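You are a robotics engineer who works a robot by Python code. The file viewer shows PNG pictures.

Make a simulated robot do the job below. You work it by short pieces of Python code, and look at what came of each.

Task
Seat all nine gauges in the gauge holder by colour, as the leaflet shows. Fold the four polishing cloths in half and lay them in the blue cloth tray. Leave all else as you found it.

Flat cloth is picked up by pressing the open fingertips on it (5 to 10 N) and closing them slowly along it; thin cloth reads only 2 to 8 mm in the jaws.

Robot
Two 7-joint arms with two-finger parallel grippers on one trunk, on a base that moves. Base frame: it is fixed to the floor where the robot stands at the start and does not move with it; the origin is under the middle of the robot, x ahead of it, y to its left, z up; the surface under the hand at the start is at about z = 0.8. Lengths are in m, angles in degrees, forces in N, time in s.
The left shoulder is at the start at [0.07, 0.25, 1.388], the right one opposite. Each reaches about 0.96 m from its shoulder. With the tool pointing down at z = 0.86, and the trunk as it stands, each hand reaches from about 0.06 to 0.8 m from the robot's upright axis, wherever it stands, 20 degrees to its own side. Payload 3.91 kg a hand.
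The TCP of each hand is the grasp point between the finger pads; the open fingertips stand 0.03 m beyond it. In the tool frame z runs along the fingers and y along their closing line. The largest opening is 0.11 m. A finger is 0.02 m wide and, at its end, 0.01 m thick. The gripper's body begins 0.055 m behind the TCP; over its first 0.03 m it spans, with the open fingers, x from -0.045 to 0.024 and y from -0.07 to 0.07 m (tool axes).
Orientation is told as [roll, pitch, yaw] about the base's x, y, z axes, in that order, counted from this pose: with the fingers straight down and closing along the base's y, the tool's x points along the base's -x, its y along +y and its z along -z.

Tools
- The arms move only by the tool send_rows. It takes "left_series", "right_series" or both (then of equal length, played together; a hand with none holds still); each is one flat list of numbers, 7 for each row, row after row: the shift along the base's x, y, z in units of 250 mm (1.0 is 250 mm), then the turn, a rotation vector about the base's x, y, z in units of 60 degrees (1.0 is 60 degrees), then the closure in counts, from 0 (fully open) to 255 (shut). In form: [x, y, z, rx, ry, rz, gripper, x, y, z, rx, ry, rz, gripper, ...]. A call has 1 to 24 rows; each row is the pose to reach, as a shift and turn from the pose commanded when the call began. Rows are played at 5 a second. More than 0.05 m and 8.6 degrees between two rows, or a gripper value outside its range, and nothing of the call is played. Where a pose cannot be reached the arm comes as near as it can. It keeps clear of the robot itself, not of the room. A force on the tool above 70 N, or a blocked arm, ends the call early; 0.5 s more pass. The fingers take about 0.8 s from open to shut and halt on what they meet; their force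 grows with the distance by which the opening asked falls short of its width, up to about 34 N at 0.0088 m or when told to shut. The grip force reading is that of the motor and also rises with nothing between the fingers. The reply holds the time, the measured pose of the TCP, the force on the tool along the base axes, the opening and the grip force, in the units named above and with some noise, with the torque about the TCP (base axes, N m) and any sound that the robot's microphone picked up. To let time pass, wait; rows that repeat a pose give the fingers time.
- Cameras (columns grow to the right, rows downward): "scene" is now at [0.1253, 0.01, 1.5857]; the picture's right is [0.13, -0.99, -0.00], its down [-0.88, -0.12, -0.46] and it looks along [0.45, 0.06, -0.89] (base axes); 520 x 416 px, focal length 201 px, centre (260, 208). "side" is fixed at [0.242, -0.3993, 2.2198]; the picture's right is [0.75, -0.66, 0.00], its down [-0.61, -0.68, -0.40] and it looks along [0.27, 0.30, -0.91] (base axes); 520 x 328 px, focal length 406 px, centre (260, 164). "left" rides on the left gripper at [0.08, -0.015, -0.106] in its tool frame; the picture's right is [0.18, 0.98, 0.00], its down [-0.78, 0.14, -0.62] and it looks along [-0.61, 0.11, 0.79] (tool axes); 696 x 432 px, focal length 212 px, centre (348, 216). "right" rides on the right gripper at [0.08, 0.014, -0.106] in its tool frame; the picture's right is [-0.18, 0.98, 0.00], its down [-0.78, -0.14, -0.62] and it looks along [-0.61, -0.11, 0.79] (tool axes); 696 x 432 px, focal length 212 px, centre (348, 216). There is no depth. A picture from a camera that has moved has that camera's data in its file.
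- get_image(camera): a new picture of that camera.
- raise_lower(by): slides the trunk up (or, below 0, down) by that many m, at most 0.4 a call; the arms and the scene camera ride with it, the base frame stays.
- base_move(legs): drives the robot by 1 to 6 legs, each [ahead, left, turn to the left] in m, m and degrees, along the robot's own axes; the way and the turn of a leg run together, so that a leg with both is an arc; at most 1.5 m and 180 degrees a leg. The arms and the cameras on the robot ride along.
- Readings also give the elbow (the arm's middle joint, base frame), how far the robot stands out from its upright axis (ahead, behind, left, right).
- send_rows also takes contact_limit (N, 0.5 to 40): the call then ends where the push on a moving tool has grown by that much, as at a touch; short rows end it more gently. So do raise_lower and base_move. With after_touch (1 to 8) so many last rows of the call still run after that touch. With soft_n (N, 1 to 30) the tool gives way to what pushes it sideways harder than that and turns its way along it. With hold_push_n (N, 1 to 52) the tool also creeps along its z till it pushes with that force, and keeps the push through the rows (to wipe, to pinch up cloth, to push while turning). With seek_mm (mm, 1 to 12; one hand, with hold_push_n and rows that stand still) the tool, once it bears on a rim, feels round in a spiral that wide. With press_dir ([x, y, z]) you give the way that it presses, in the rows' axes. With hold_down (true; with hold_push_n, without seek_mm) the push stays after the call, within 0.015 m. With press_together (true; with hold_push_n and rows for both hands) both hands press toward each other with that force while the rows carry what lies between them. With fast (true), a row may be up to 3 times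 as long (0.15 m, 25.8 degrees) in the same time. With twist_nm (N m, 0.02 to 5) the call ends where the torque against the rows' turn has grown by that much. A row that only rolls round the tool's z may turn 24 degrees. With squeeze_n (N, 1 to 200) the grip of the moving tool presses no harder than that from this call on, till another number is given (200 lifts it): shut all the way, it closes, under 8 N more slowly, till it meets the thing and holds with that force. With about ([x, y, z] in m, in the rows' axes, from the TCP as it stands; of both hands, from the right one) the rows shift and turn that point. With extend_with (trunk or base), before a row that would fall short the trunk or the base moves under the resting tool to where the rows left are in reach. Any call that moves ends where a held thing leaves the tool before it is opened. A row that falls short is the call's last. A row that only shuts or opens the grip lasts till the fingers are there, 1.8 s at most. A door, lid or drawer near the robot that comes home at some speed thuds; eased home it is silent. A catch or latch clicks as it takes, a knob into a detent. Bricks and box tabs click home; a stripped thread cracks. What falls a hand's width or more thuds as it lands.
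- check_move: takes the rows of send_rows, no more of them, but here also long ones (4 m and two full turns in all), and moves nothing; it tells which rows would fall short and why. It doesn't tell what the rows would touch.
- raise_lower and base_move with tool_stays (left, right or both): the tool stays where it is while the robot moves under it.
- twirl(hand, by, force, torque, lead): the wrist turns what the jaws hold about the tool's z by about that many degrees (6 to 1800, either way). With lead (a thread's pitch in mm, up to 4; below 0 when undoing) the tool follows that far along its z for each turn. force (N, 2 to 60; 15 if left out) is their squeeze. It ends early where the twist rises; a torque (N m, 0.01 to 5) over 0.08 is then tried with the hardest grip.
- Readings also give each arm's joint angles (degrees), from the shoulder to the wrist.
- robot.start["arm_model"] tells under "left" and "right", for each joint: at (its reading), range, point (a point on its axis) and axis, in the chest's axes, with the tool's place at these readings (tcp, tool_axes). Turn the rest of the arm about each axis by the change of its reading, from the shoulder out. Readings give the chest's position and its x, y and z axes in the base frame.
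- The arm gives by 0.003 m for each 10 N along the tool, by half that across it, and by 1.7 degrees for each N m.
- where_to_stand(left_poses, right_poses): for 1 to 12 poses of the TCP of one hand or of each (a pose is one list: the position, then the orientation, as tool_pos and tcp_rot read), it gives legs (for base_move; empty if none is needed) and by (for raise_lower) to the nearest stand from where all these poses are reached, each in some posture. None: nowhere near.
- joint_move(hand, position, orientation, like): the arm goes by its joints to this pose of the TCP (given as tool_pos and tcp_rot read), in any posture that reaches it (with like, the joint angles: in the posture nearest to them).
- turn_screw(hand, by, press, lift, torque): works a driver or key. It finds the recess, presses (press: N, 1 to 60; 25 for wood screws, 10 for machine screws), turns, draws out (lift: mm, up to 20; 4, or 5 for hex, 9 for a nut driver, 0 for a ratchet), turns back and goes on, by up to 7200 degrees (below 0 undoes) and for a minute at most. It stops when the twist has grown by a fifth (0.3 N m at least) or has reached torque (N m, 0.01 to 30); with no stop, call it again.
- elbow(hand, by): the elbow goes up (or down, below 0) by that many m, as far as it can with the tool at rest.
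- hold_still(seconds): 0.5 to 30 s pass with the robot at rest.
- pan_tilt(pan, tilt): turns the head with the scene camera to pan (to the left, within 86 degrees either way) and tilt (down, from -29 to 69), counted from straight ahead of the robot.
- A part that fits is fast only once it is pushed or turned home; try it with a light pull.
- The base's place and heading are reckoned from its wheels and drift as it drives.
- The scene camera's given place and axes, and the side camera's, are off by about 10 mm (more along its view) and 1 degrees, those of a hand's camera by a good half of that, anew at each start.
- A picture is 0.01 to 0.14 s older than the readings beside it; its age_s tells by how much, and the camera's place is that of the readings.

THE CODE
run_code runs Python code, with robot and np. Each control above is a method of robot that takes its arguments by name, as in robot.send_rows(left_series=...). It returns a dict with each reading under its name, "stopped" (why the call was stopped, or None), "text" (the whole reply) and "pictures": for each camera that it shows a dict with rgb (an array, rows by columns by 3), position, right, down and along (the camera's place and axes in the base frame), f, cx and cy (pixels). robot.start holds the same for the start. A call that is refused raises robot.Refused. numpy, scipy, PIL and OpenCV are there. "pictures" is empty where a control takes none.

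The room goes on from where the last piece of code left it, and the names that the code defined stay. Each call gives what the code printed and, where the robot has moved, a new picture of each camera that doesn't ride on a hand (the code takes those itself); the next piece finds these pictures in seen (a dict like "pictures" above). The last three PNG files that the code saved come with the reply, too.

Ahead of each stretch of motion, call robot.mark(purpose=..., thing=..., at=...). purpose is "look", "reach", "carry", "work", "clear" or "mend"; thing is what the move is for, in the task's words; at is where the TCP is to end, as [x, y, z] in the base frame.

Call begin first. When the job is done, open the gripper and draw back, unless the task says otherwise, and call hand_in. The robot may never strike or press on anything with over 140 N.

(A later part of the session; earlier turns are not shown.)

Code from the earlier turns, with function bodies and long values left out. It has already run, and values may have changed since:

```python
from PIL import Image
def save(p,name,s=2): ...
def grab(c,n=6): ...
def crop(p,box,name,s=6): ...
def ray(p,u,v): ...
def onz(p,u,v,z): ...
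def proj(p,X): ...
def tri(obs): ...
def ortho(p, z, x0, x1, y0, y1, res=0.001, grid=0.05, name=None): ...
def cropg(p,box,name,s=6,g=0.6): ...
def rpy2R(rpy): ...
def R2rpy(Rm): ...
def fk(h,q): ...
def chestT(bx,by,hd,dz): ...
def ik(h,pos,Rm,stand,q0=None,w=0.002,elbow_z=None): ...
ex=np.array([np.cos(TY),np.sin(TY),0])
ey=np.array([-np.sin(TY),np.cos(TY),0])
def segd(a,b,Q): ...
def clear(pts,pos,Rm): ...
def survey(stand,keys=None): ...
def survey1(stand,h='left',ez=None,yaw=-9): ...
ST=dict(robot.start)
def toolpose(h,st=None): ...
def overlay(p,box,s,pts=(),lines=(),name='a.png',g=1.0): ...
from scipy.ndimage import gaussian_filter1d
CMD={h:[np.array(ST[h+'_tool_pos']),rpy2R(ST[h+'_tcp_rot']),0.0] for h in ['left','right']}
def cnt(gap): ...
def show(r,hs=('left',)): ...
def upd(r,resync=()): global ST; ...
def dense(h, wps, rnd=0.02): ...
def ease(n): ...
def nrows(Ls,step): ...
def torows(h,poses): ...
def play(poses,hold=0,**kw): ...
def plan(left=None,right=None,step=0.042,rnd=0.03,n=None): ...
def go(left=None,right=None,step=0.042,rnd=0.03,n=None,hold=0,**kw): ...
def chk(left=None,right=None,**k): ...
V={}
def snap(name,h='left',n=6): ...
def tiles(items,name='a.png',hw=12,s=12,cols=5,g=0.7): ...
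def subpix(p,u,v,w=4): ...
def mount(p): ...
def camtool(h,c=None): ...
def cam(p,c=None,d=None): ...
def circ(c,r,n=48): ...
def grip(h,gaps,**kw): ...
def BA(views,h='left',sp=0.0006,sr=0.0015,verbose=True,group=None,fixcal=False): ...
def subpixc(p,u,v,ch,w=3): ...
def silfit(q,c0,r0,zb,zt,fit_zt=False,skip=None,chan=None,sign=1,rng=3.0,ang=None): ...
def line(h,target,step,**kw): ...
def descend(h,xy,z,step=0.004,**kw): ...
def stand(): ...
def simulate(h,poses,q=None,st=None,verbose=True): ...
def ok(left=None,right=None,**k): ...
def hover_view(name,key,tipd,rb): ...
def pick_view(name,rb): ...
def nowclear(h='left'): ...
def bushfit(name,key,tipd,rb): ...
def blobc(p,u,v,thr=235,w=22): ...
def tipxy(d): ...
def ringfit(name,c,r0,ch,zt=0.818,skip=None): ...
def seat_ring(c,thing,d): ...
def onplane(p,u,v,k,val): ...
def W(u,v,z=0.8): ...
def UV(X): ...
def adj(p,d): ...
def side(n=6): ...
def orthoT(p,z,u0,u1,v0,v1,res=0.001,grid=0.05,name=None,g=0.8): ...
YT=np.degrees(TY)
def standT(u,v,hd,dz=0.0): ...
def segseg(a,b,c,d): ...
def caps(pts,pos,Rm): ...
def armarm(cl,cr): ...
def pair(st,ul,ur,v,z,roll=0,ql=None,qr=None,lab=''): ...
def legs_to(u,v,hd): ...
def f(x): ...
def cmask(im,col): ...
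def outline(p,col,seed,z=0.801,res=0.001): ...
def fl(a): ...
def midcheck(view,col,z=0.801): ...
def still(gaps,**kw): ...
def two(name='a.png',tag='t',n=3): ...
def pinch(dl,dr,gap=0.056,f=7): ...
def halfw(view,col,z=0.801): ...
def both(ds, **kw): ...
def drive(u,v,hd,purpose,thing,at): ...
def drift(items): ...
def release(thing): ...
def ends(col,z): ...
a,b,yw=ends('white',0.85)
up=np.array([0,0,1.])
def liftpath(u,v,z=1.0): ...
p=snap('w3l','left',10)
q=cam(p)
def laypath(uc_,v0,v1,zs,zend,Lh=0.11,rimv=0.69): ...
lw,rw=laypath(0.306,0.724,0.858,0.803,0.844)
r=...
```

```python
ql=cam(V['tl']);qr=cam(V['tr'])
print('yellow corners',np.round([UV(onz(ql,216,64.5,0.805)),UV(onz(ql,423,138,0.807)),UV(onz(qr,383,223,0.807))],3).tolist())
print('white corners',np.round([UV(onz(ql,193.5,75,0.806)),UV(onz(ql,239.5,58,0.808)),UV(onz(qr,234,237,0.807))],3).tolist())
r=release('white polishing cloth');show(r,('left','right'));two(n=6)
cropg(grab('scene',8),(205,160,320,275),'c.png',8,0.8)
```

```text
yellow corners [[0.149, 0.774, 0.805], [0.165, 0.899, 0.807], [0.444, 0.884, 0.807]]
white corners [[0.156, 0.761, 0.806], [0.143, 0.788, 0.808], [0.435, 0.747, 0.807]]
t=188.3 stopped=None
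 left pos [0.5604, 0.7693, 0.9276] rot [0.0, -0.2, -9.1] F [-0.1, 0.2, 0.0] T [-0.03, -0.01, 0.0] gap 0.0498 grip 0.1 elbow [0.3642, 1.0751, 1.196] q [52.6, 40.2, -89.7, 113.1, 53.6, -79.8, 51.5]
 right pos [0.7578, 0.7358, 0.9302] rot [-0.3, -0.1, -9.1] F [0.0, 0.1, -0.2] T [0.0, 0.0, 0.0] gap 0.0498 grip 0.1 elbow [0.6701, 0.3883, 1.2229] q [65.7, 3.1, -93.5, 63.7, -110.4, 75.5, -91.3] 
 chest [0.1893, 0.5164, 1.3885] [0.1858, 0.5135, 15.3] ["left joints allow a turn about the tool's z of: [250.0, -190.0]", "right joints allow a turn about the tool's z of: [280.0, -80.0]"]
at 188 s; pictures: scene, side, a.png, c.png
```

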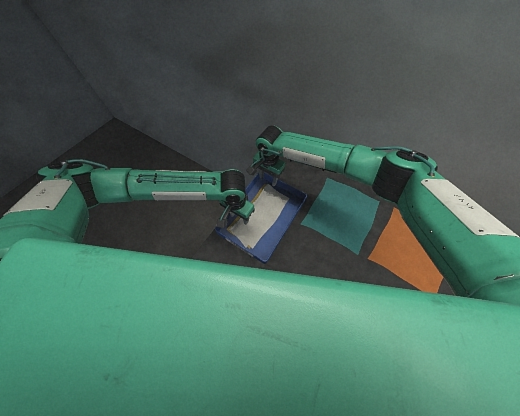

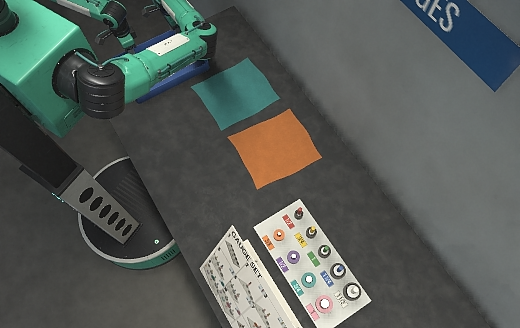

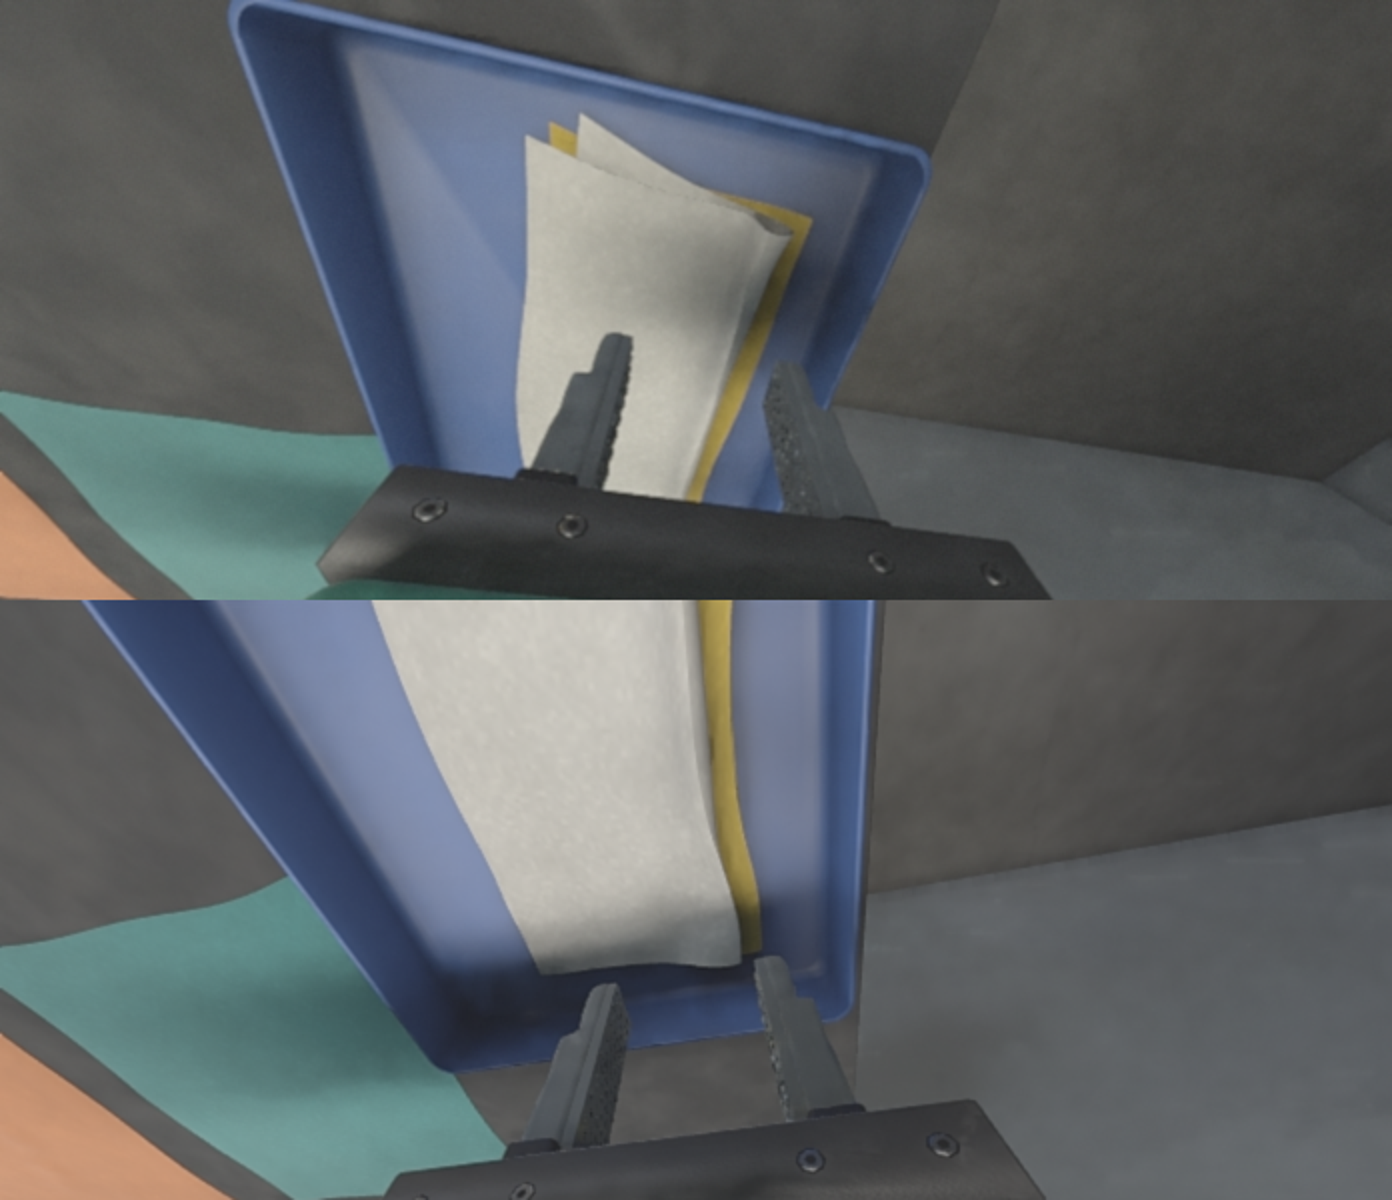

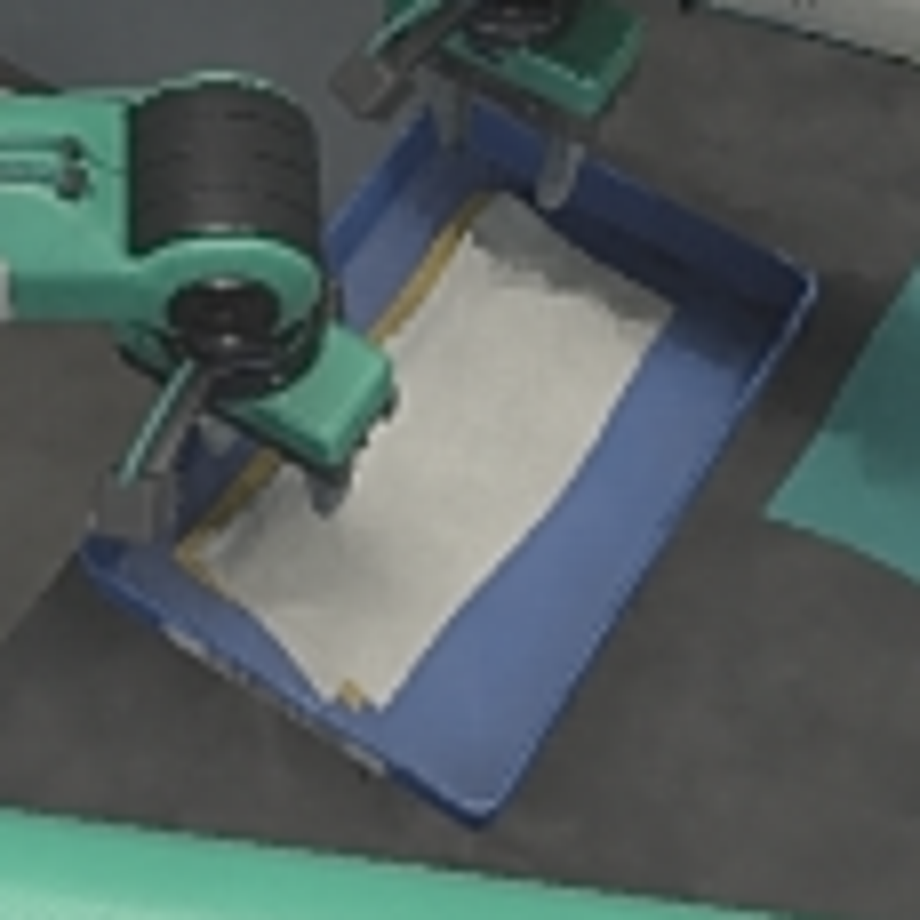

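```python
ql=cam(V['tl']);qr=cam(V['tr'])
a=orthoT(ql,0.808,0.12,0.33,0.69,0.94,0.0003,grid=0.02,g=0.8);b=orthoT(qr,0.808,0.30,0.48,0.69,0.94,0.0003,grid=0.02,g=0.8)
Image.fromarray(np.vstack([b,a])).save('a.png')
cropg(V['tl'],(250,45,420,160),'b.png',8,0.8)
```

```text
at 188 s; pictures: a.png, b.png
```

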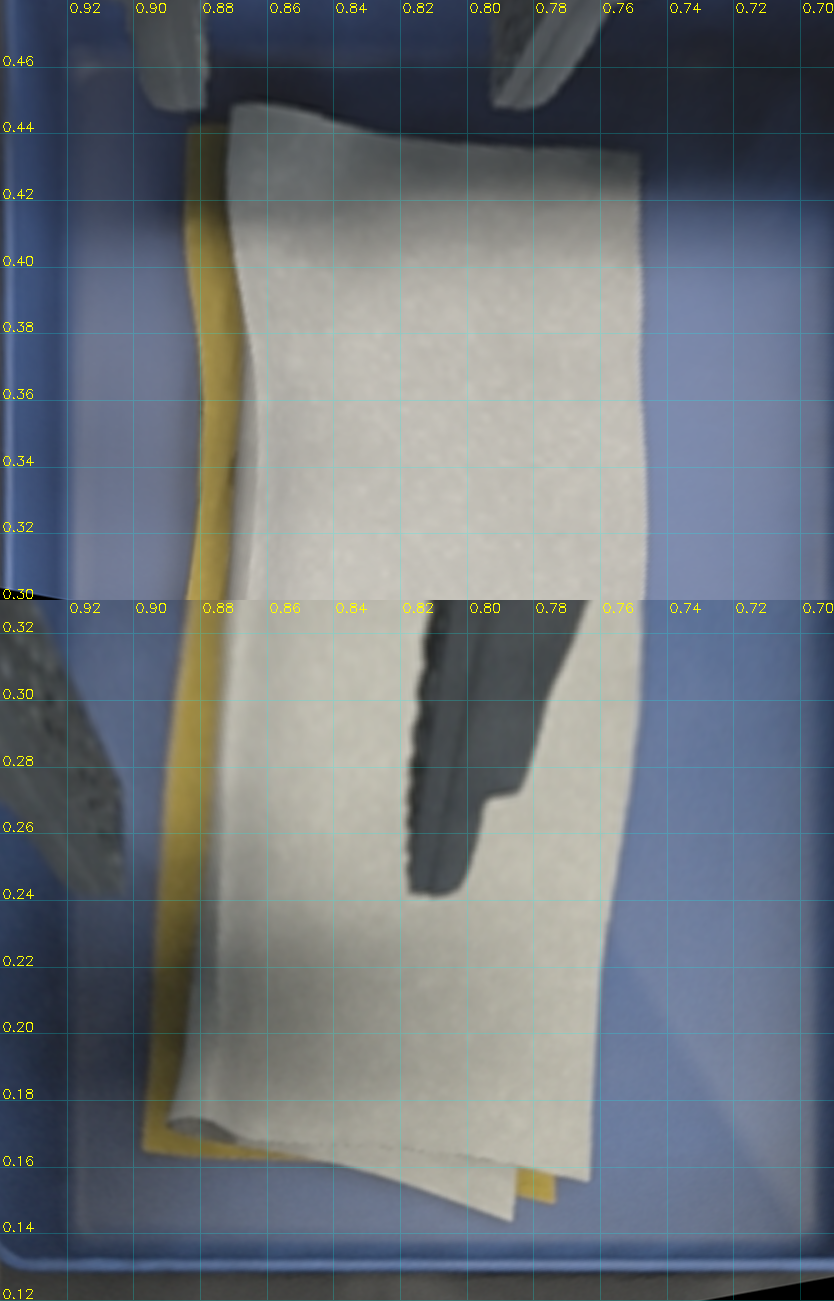

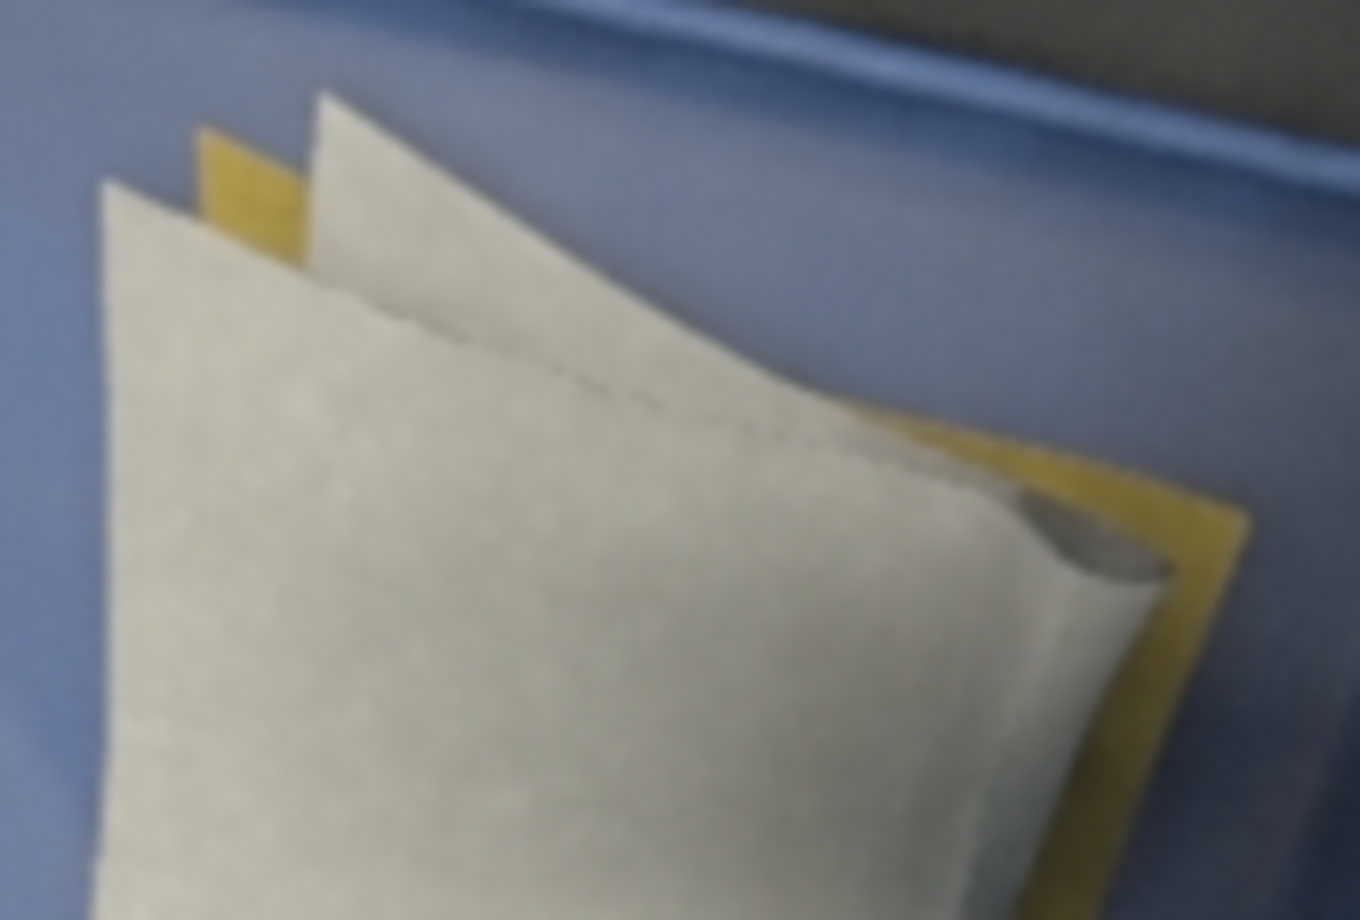

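```python
ql0,qr0=ST['left_joint angles'],ST['right_joint angles']
for st_ in ((-0.085,0.50,25),(-0.07,0.50,22),(-0.07,0.49,25),(-0.06,0.50,20)):
    print(st_,'leg',round(np.hypot(0.024-st_[0],0.86-st_[1]),3))
    s_=standT(*st_)
    pair(s_,0.405,0.605,0.522,0.83,ql=ql0,qr=qr0,lab='teal');pair(s_,0.405,0.605,0.522,0.95,ql=ql0,qr=qr0,lab='teal up')
    pair(s_,0.205,0.405,0.865,0.85,ql=ql0,qr=qr0,lab='tray');pair(s_,0.205,0.405,0.67,1.0,ql=ql0,qr=qr0,lab='tray up')
for st_ in ((-0.085,0.15,25),(-0.07,0.18,22),(-0.07,0.14,22)):
    print(st_);s_=standT(*st_)
    pair(s_,0.405,0.605,0.222,0.83,ql=ql0,qr=qr0,lab='orange');pair(s_,0.3,0.5,0.3,1.0,ql=ql0,qr=qr0,lab='up')
```

```text
(-0.085, 0.5, 25) leg 0.376
teal      | [ 47 -11 -92  60  50 -75  52] e0.000 el[0.17 0.79 1.13] leaf 0.54 | [  58   32  -93   64 -107   61 -118] e0.000 el[0.44 0.25 1.21] leaf 0.33 | arms 0.045
teal up   | [ 56  -7 -88  76  56 -88  59] e0.000 el[0.2  0.83 1.17] leaf 0.55 | [  67   40  -91   80 -105   71 -113] e0.000 el[0.45 0.21 1.26] leaf 0.33 | arms 0.045
tray      | [ 47  46 -93 106  49 -68  45] e0.000 el[-0.05  1.09  1.19] leaf 0.84 | [  59  -11  -96   41 -112   68  -97] e0.000 el[0.34 0.53 1.18] leaf 0.41 | arms 0.045
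tray up   | [ 53  25 -90 124  53 -96  72] e0.000 el[0.08 1.02 1.17] leaf 0.65 | [  68   25  -93  100 -111   81  -78] e0.000 el[0.46 0.31 1.25] leaf 0.37 | arms 0.045
(-0.07, 0.5, 22) leg 0.372
teal      | [ 47  -6 -92  66  49 -76  56] e0.000 el[0.19 0.81 1.12] leaf 0.54 | [  59   29  -94   64 -108   61 -117] e0.000 el[0.44 0.24 1.2 ] leaf 0.32 | arms 0.045
teal up   | [ 55  -3 -88  82  55 -88  63] e0.000 el[0.22 0.84 1.16] leaf 0.55 | [  67   36  -92   80 -106   72 -112] e0.000 el[0.46 0.2  1.26] leaf 0.33 | arms 0.045
tray      | [ 45  50 -93 110  47 -67  48] e0.000 el[-0.03  1.1   1.2 ] leaf 0.84 | [  58  -15  -96   39 -113   68  -98] e0.000 el[0.34 0.53 1.18] leaf 0.41 | arms 0.045
tray up   | [ 51  28 -90 128  52 -96  76] e0.000 el[0.1  1.02 1.16] leaf 0.65 | [  68   21  -94   99 -112   82  -78] e0.000 el[0.46 0.31 1.25] leaf 0.37 | arms 0.045
(-0.07, 0.49, 25) leg 0.382
teal      | [ 47  -8 -93  64  49 -76  54] e0.000 el[0.18 0.8  1.12] leaf 0.54 | [  58   32  -94   66 -108   61 -115] e0.000 el[0.45 0.24 1.21] leaf 0.33 | arms 0.045
teal up   | [ 55  -5 -89  80  55 -88  60] e0.000 el[0.21 0.83 1.16] leaf 0.55 | [  67   40  -92   82 -106   72 -110] e0.000 el[0.47 0.2  1.26] leaf 0.33 | arms 0.045
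tray      | [ 46  48 -93 108  49 -67  44] e0.000 el[-0.05  1.09  1.19] leaf 0.83 | [  58  -13  -96   40 -112   68  -96] e0.000 el[0.35 0.53 1.18] leaf 0.40 | arms 0.045
tray up   | [ 52  27 -90 127  53 -96  73] e0.000 el[0.08 1.02 1.17] leaf 0.65 | [  68   24  -94  100 -112   82  -76] e0.000 el[0.47 0.31 1.25] leaf 0.37 | arms 0.045
(-0.06, 0.5, 20) leg 0.37
teal      | [ 47  -3 -92  70  49 -77  59] e0.000 el[0.21 0.82 1.12] leaf 0.54 | [  59   27  -95   64 -108   62 -117] e0.000 el[0.44 0.24 1.2 ] leaf 0.32 | arms 0.045
teal up   | [ 54   0 -88  85  55 -89  65] e0.000 el[0.23 0.85 1.16] leaf 0.55 | [  67   34  -92   80 -106   72 -111] e0.000 el[0.46 0.2  1.26] leaf 0.33 | arms 0.045
tray      | [ 44  53 -94 112  46 -66  50] e0.000 el[-0.02  1.11  1.2 ] leaf 0.83 | [  57  -18  -97   37 -113   68  -98] e0.000 el[0.34 0.53 1.18] leaf 0.40 | arms 0.045
tray up   | [ 50  31 -90 131  50 -96  78] e0.000 el[0.11 1.03 1.16] leaf 0.65 | [  68   19  -94   99 -112   82  -78] e0.000 el[0.47 0.31 1.25] leaf 0.37 | arms 0.045
(-0.085, 0.15, 25)
orange    | [ 49  -5 -92  65  51 -75  50] e0.000 el[0.17 0.48 1.13] leaf 0.28 | [  59   26  -93   58 -107   62 -118] e0.000 el[ 0.44 -0.06  1.2 ] leaf 0.18 | arms 0.045
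up        | [ 57  16 -87 109  58 -93  66] e0.000 el[0.13 0.63 1.18] leaf 0.30 | [  70   29  -92   89 -107   79  -92] e0.000 el[ 0.47 -0.06  1.27] leaf 0.22 | arms 0.045
(-0.07, 0.18, 22)
orange    | [ 47  -3 -92  68  50 -76  55] e0.000 el[0.19 0.51 1.12] leaf 0.28 | [  59   27  -94   62 -108   62 -117] e0.000 el[ 0.44 -0.06  1.2 ] leaf 0.18 | arms 0.045
up        | [ 55  16 -88 112  57 -95  71] e0.000 el[0.17 0.64 1.17] leaf 0.30 | [  70   29  -92   93 -108   79  -92] e0.000 el[ 0.47 -0.06  1.27] leaf 0.22 | arms 0.045
(-0.07, 0.14, 22)
orange    | [ 48   1 -91  72  50 -76  54] e0.000 el[0.18 0.5  1.12] leaf 0.28 | [  59   21  -93   57 -108   63 -117] e0.000 el[ 0.44 -0.06  1.19] leaf 0.18 | arms 0.045
up        | [ 56  22 -87 114  58 -93  68] e0.000 el[0.15 0.64 1.18] leaf 0.30 | [  70   23  -92   87 -108   80  -92] e0.000 el[ 0.47 -0.06  1.26] leaf 0.22 | arms 0.045
at 188 s; pictures: none, as the robot has not moved
```

```python
a,b,yw=ends('orange',0.85)
r=drive(-0.085,0.18,25,'reach','orange polishing cloth',a-up*0.02)
lw=[(a+up*0.05+ey*0.04-ex*0.02,[0,0,yw],0.056),(a,None,0.056)];rw=[(b+up*0.05+ey*0.04-ex*0.02,[0,0,yw],0.056),(b,None,0.056)]
o=simulate('right',plan(right=rw)['right'])
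if ok(lw,rw) and o[:,0].min()>0.05:
    r=go(lw,rw);show(r,('left','right'));two(tag='o',n=5)
    dl=midcheck('ol','orange');dr=midcheck('or','orange')
    for k in ('ol','or'):
        q=cam(V[k]);t=UV(q['tp']);im=orthoT(q,0.801,t[0]-0.07,t[0]+0.07,t[1]-0.003,t[1]+0.003,0.0005,grid=0,g=0.6).astype(float);ch=gaussian_filter1d((im[...,0]-im[...,2]).mean(1),2);g=np.gradient(ch)
        print(k,'end edge at du',0.07-0.0005*(np.argmin(g) if k=='ol' else np.argmax(g)))
```

```text
t=190.7 stopped=None
 left pos [0.539, 0.4143, 0.9265] rot [-0.1, -0.1, -8.8] F [-0.1, -0.1, 0.4] T [0.02, -0.01, 0.02] gap 0.0498 grip 0.1 elbow [0.3401, 0.717, 1.1961] q [52.6, 40.2, -89.7, 113.0, 53.7, -79.8, 51.4]
 right pos [0.7361, 0.3812, 0.9291] rot [-0.2, 0.3, -8.7] F [-0.2, 0.3, 0.2] T [-0.02, -0.03, 0.01] gap 0.0498 grip 0.0 elbow [0.65, 0.031, 1.2221] q [65.5, 3.1, -93.4, 63.5, -110.2, 75.3, -91.7] 
 chest [0.1691, 0.159, 1.3886] [0.1601, 0.1562, 16.1] []
stand [-0.09  0.18  0.  ] hands [0.242 0.496 0.926] [0.442 0.495 0.929]
min clear arm 0.190 cam 0.407 body 0.435, max err 0.0000; end q [  60.   33.  -92.   66. -107.   63. -112.] elbow [ 0.64  -0.175  1.214]
t=194.1 stopped=None
 left pos [0.6554, 0.1246, 0.8507] rot [0.4, -0.1, -14.7] F [-0.3, -0.2, 0.3] T [0.02, -0.05, 0.01] gap 0.0559 grip 0.1 elbow [0.4711, 0.4352, 1.1351] q [49.9, -6.4, -92.4, 66.9, 51.3, -77.7, 48.0]
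 right pos [0.8499, 0.0739, 0.8505] rot [0.4, 0.2, -14.4] F [-0.1, 0.0, -0.1] T [0.0, -0.01, 0.0] gap 0.0568 grip 0.0 elbow [0.6419, -0.183, 1.218] q [60.1, 33.7, -93.1, 67.9, -107.0, 62.4, -110.8] 
 chest [0.17, 0.154, 1.3897] [0.1601, 0.1563, 16.1] ["left joints allow a turn about the tool's z of: [230.0, -140.0]", "right joints allow a turn about the tool's z of: [310.0, -60.0]"]
ol tcp [0.404  0.2289 0.8507] mid offset,width [[0.005, 0.247], [0.0025, 0.246], [0.0, 0.247]]
or tcp [0.6042 0.2103 0.8505] mid offset,width [[0.005, 0.253], [0.0045, 0.254], [0.004, 0.257]]
ol end edge at du -0.0465
or end edge at du 0.04100000000000001
at 194 s; pictures: scene, side, a.png
```

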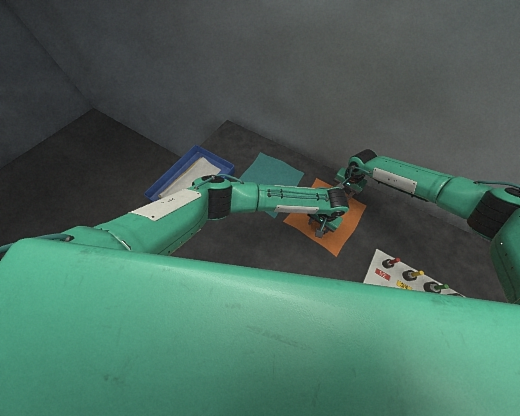

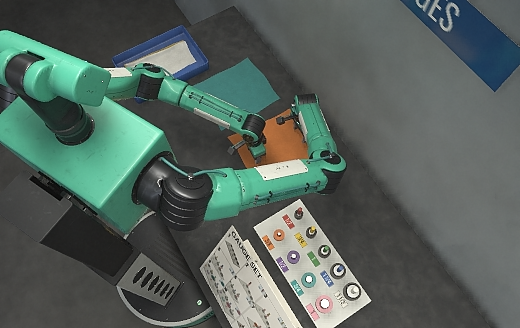

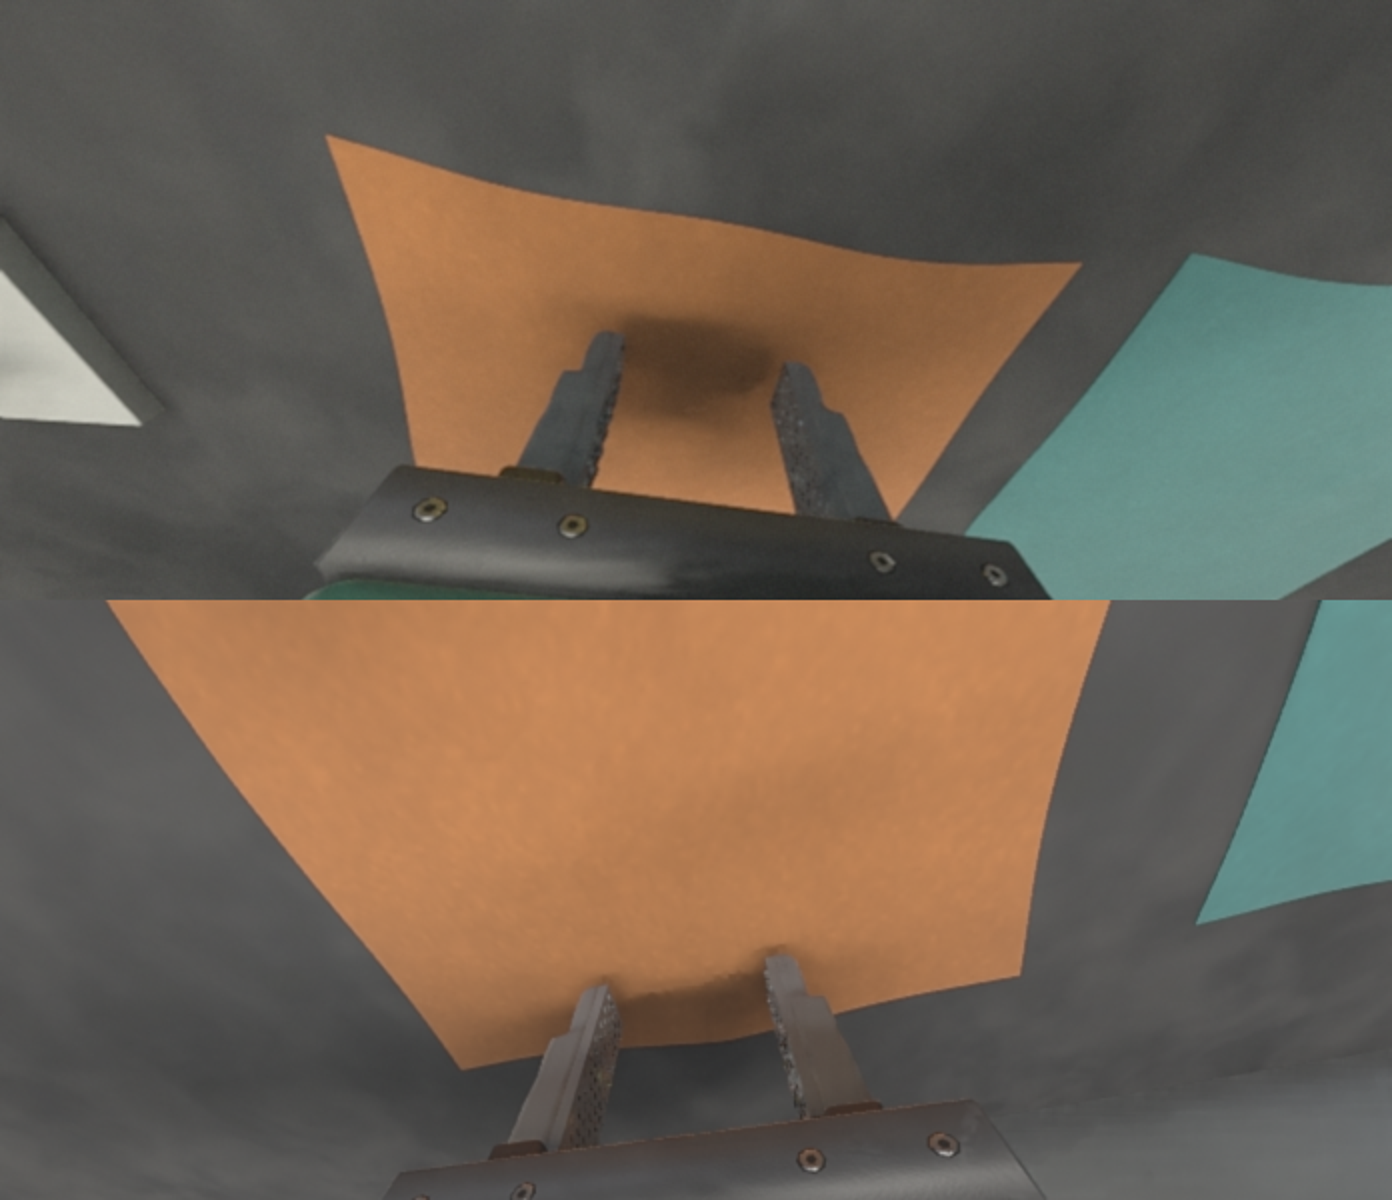

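```python
def pinch(dl,dr,ul=0,ur=0,gap=0.056,f=7):
    po={}
    for h,d,du in (('left',dl,ul),('right',dr,ur)):
        p,Rm,g=CMD[h];po[h]=[(np.r_[(p+(ey*d+ex*du)*k)[:2],z],Rm,cnt(gap)) for z,k in ((0.846,0.6),(0.840,1),(0.836,1),(0.834,1),(0.834,1),(0.834,1),(0.834,1),(0.834,1))]
    r=play(po,hold_push_n=f);show(r,('left','right'))
    if min(r['left_wrist_force'][2],r['right_wrist_force'][2])>3.5:
        r=still(list(np.linspace(gap,0,13)[1:])+[0,0],hold_push_n=f);show(r,('left','right'))
    return r
robot.mark(purpose='work',thing='orange polishing cloth',at=fl(a-up*0.02))
r=pinch(0.003,0.003,-0.0135,0.008);two('b.png',tag='o2');halfw('o2l','orange');halfw('o2r','orange')
```

```text
t=196.6 stopped=None
 left pos [0.6418, 0.1299, 0.8317] rot [0.1, 0.1, -14.8] F [-1.4, 0.2, 5.5] T [-0.09, 0.1, -0.02] gap 0.0559 grip 0.0 elbow [0.4619, 0.439, 1.124] q [48.0, -5.4, -93.1, 67.0, 50.0, -76.2, 48.0]
 right pos [0.8581, 0.0779, 0.8358] rot [0.6, 0.1, -14.5] F [-0.7, 2.9, 7.9] T [-0.12, 0.03, -0.02] gap 0.0542 grip 0.0 elbow [0.642, -0.1679, 1.2091] q [59.1, 31.4, -92.8, 63.1, -106.4, 61.1, -113.2] 
 chest [0.1685, 0.1547, 1.3897] [0.1602, 0.1563, 16.1] ["left joints allow a turn about the tool's z of: [230.0, -140.0]", "right joints allow a turn about the tool's z of: [310.0, -60.0]"]
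!! stop/off stopped in row 11 (right hand): the held thing left the tool; the commanded pose is now the measured one []
t=202.1 stopped=stopped in row 11 (right hand): the held thing left the tool; the commanded pose is now the measured one
 left pos [0.6429, 0.1293, 0.8318] rot [0.1, 0.0, -14.7] F [-0.1, 0.3, 0.7] T [0.02, -0.01, -0.01] gap 0.0043 grip 0.0 elbow [0.4611, 0.4388, 1.1231] q [47.9, -5.4, -92.8, 67.1, 49.8, -76.4, 48.0]
 right pos [0.8587, 0.0782, 0.8359] rot [0.3, 0.3, -14.4] F [-0.2, -0.2, 1.8] T [0.01, 0.01, 0.0] gap 0.0036 grip 1.0 elbow [0.6428, -0.1669, 1.209] q [59.3, 31.3, -92.8, 63.0, -106.2, 61.6, -113.4] 
 chest [0.1698, 0.154, 1.3893] [0.1602, 0.1563, 16.1] ["left joints allow a turn about the tool's z of: [230.0, -140.0]", "right joints allow a turn about the tool's z of: [310.0, -60.0]", 'stopped in row 11 (right hand): the held thing left the tool; the commanded pose is now the measured one']
o2l left half 0.1100 right half 0.1035
o2r left half 0.1085 right half 0.1100
at 202 s; pictures: scene, side, b.png
```

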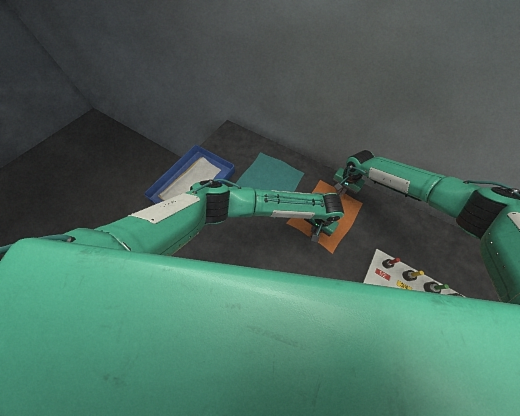

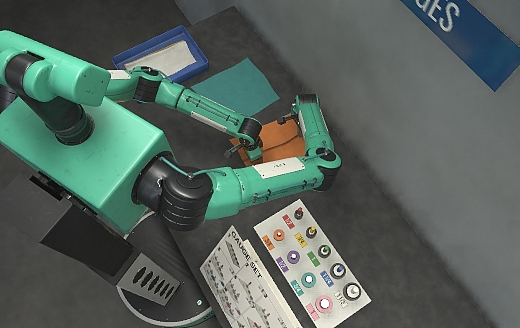

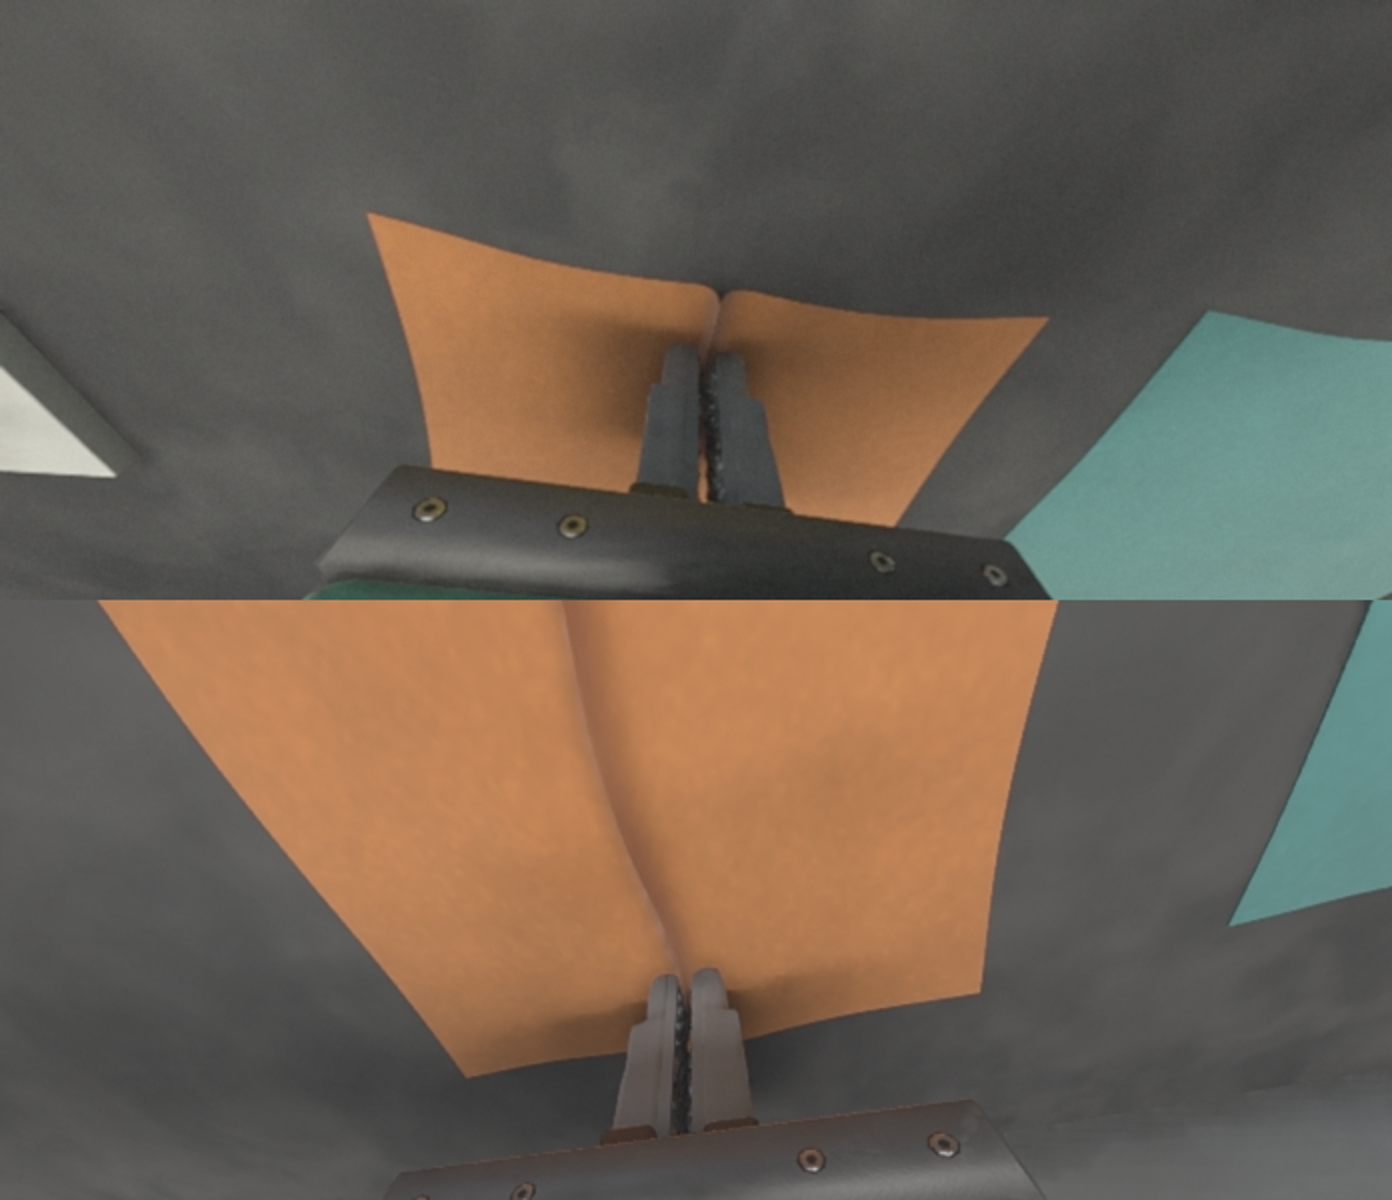

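```python
r=still([0,0]);show(r,('left','right'))
if min(r['left_finger_gap'],r['right_finger_gap'])>0.001:
    lw,rw=liftpath(0.40,0.285)
    if ok(lw,rw):
        robot.mark(purpose='work',thing='orange polishing cloth',at=fl(lw[-1][0]))
        r=go(lw,rw,step=0.022);show(r,('left','right'))
two()
```

```text
t=202.9 stopped=None
 left pos [0.6433, 0.1295, 0.8316] rot [0.1, 0.2, -14.7] F [-1.3, 0.0, 2.2] T [0.0, 0.02, 0.0] gap 0.002 grip 33.7 elbow [0.461, 0.438, 1.1239] q [47.9, -5.5, -92.8, 66.8, 49.9, -76.4, 47.8]
 right pos [0.8586, 0.0781, 0.8359] rot [0.3, 0.4, -14.4] F [0.3, 0.3, 0.6] T [-0.01, 0.0, 0.0] gap 0.0018 grip 33.9 elbow [0.6428, -0.1669, 1.209] q [59.3, 31.2, -92.8, 62.9, -106.1, 61.5, -113.5] 
 chest [0.1696, 0.154, 1.3895] [0.1601, 0.1563, 16.1] ["left joints allow a turn about the tool's z of: [230.0, -140.0]", "right joints allow a turn about the tool's z of: [310.0, -60.0]"]
t=206.1 stopped=None
 left pos [0.5518, 0.1994, 0.9995] rot [0.0, 0.3, -9.4] F [1.7, -0.5, 0.4] T [0.03, -0.04, -0.01] gap 0.002 grip 33.7 elbow [0.4562, 0.5559, 1.1571] q [53.7, 11.0, -86.4, 108.4, 54.9, -97.3, 68.7]
 right pos [0.7704, 0.1628, 1.0024] rot [-0.1, 0.2, -9.4] F [-1.6, 0.0, -0.1] T [0.05, 0.04, -0.02] gap 0.0018 grip 33.7 elbow [0.6649, -0.185, 1.276] q [70.3, 35.0, -91.7, 93.9, -107.2, 78.4, -93.8] 
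 chest [0.1698, 0.155, 1.3898] [0.1601, 0.1563, 16.1] ["left joints allow a turn about the tool's z of: [250.0, -120.0]", "right joints allow a turn about the tool's z of: [300.0, -80.0]"]
at 206 s; pictures: scene, side, a.png
```

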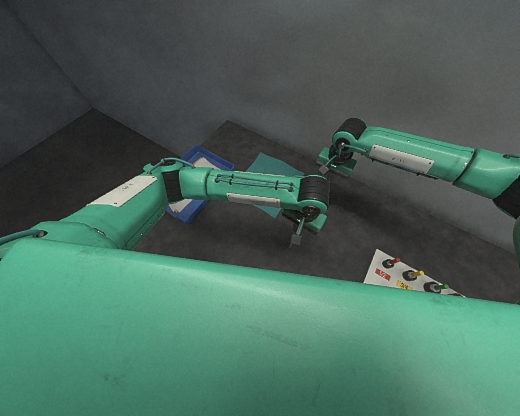

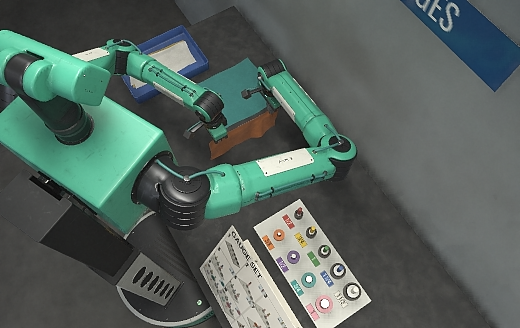

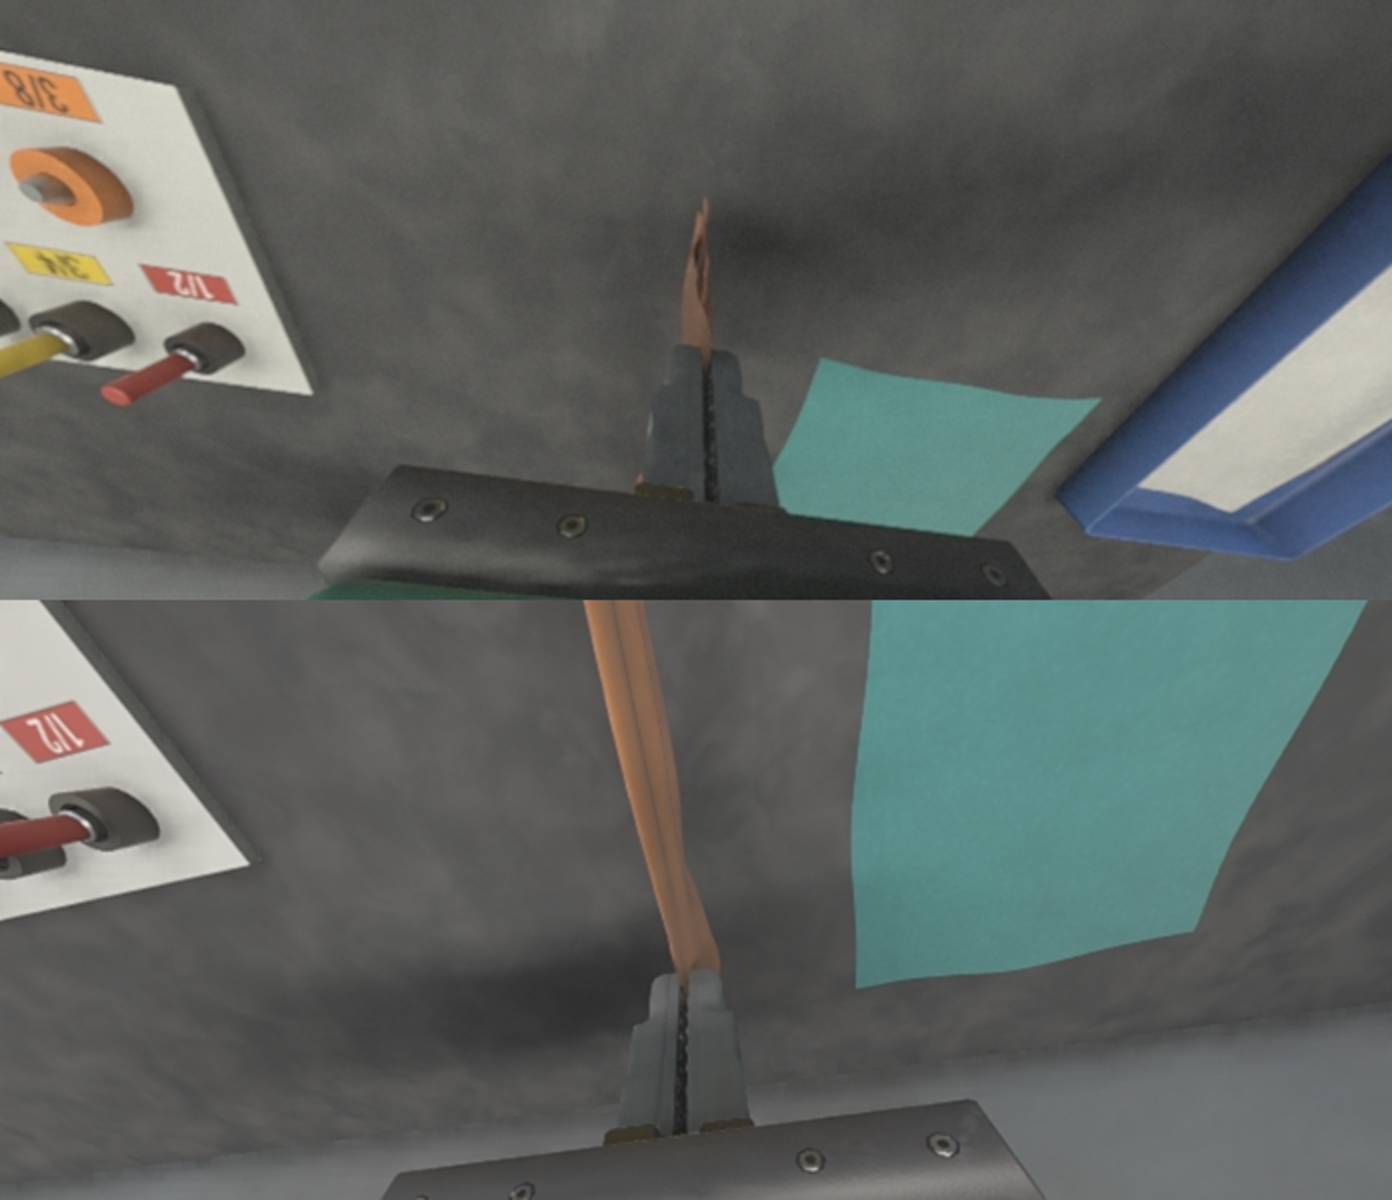

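```python
r=drive(-0.085,0.51,25,'carry','orange polishing cloth',W(0.193,0.846,0.85));two(n=4)
ql,qr=cam(V['tl']),cam(V['tr'])
a_=orthoT(ql,0.843,0.2,0.52,0.62,0.97,0.0005,grid=0.02,g=0.8);b_=orthoT(qr,0.843,0.2,0.52,0.62,0.97,0.0005,grid=0.02,g=0.8)
Image.fromarray(np.hstack([a_,b_])).save('b.png')
```

```text
t=208.9 stopped=None
 left pos [0.6151, 0.5148, 0.9994] rot [-0.2, 0.0, -10.2] F [1.5, -0.4, 0.0] T [0.02, -0.02, -0.01] gap 0.002 grip 34.2 elbow [0.5229, 0.8721, 1.156] q [53.7, 11.0, -86.4, 108.5, 54.7, -97.0, 68.6]
 right pos [0.8333, 0.4756, 1.0021] rot [-0.1, 0.2, -10.1] F [-1.2, 0.4, -0.2] T [-0.02, 0.06, -0.03] gap 0.0018 grip 33.9 elbow [0.7241, 0.1289, 1.2749] q [70.3, 35.0, -91.7, 93.9, -107.2, 78.4, -93.9] 
 chest [0.2325, 0.4751, 1.3899] [0.2317, 0.4724, 15.1] []
stand [-0.07   0.504  0.   ] hands [0.301 0.607 0.999] [0.523 0.604 1.002]
at 209 s; pictures: scene, side, a.png, b.png
```

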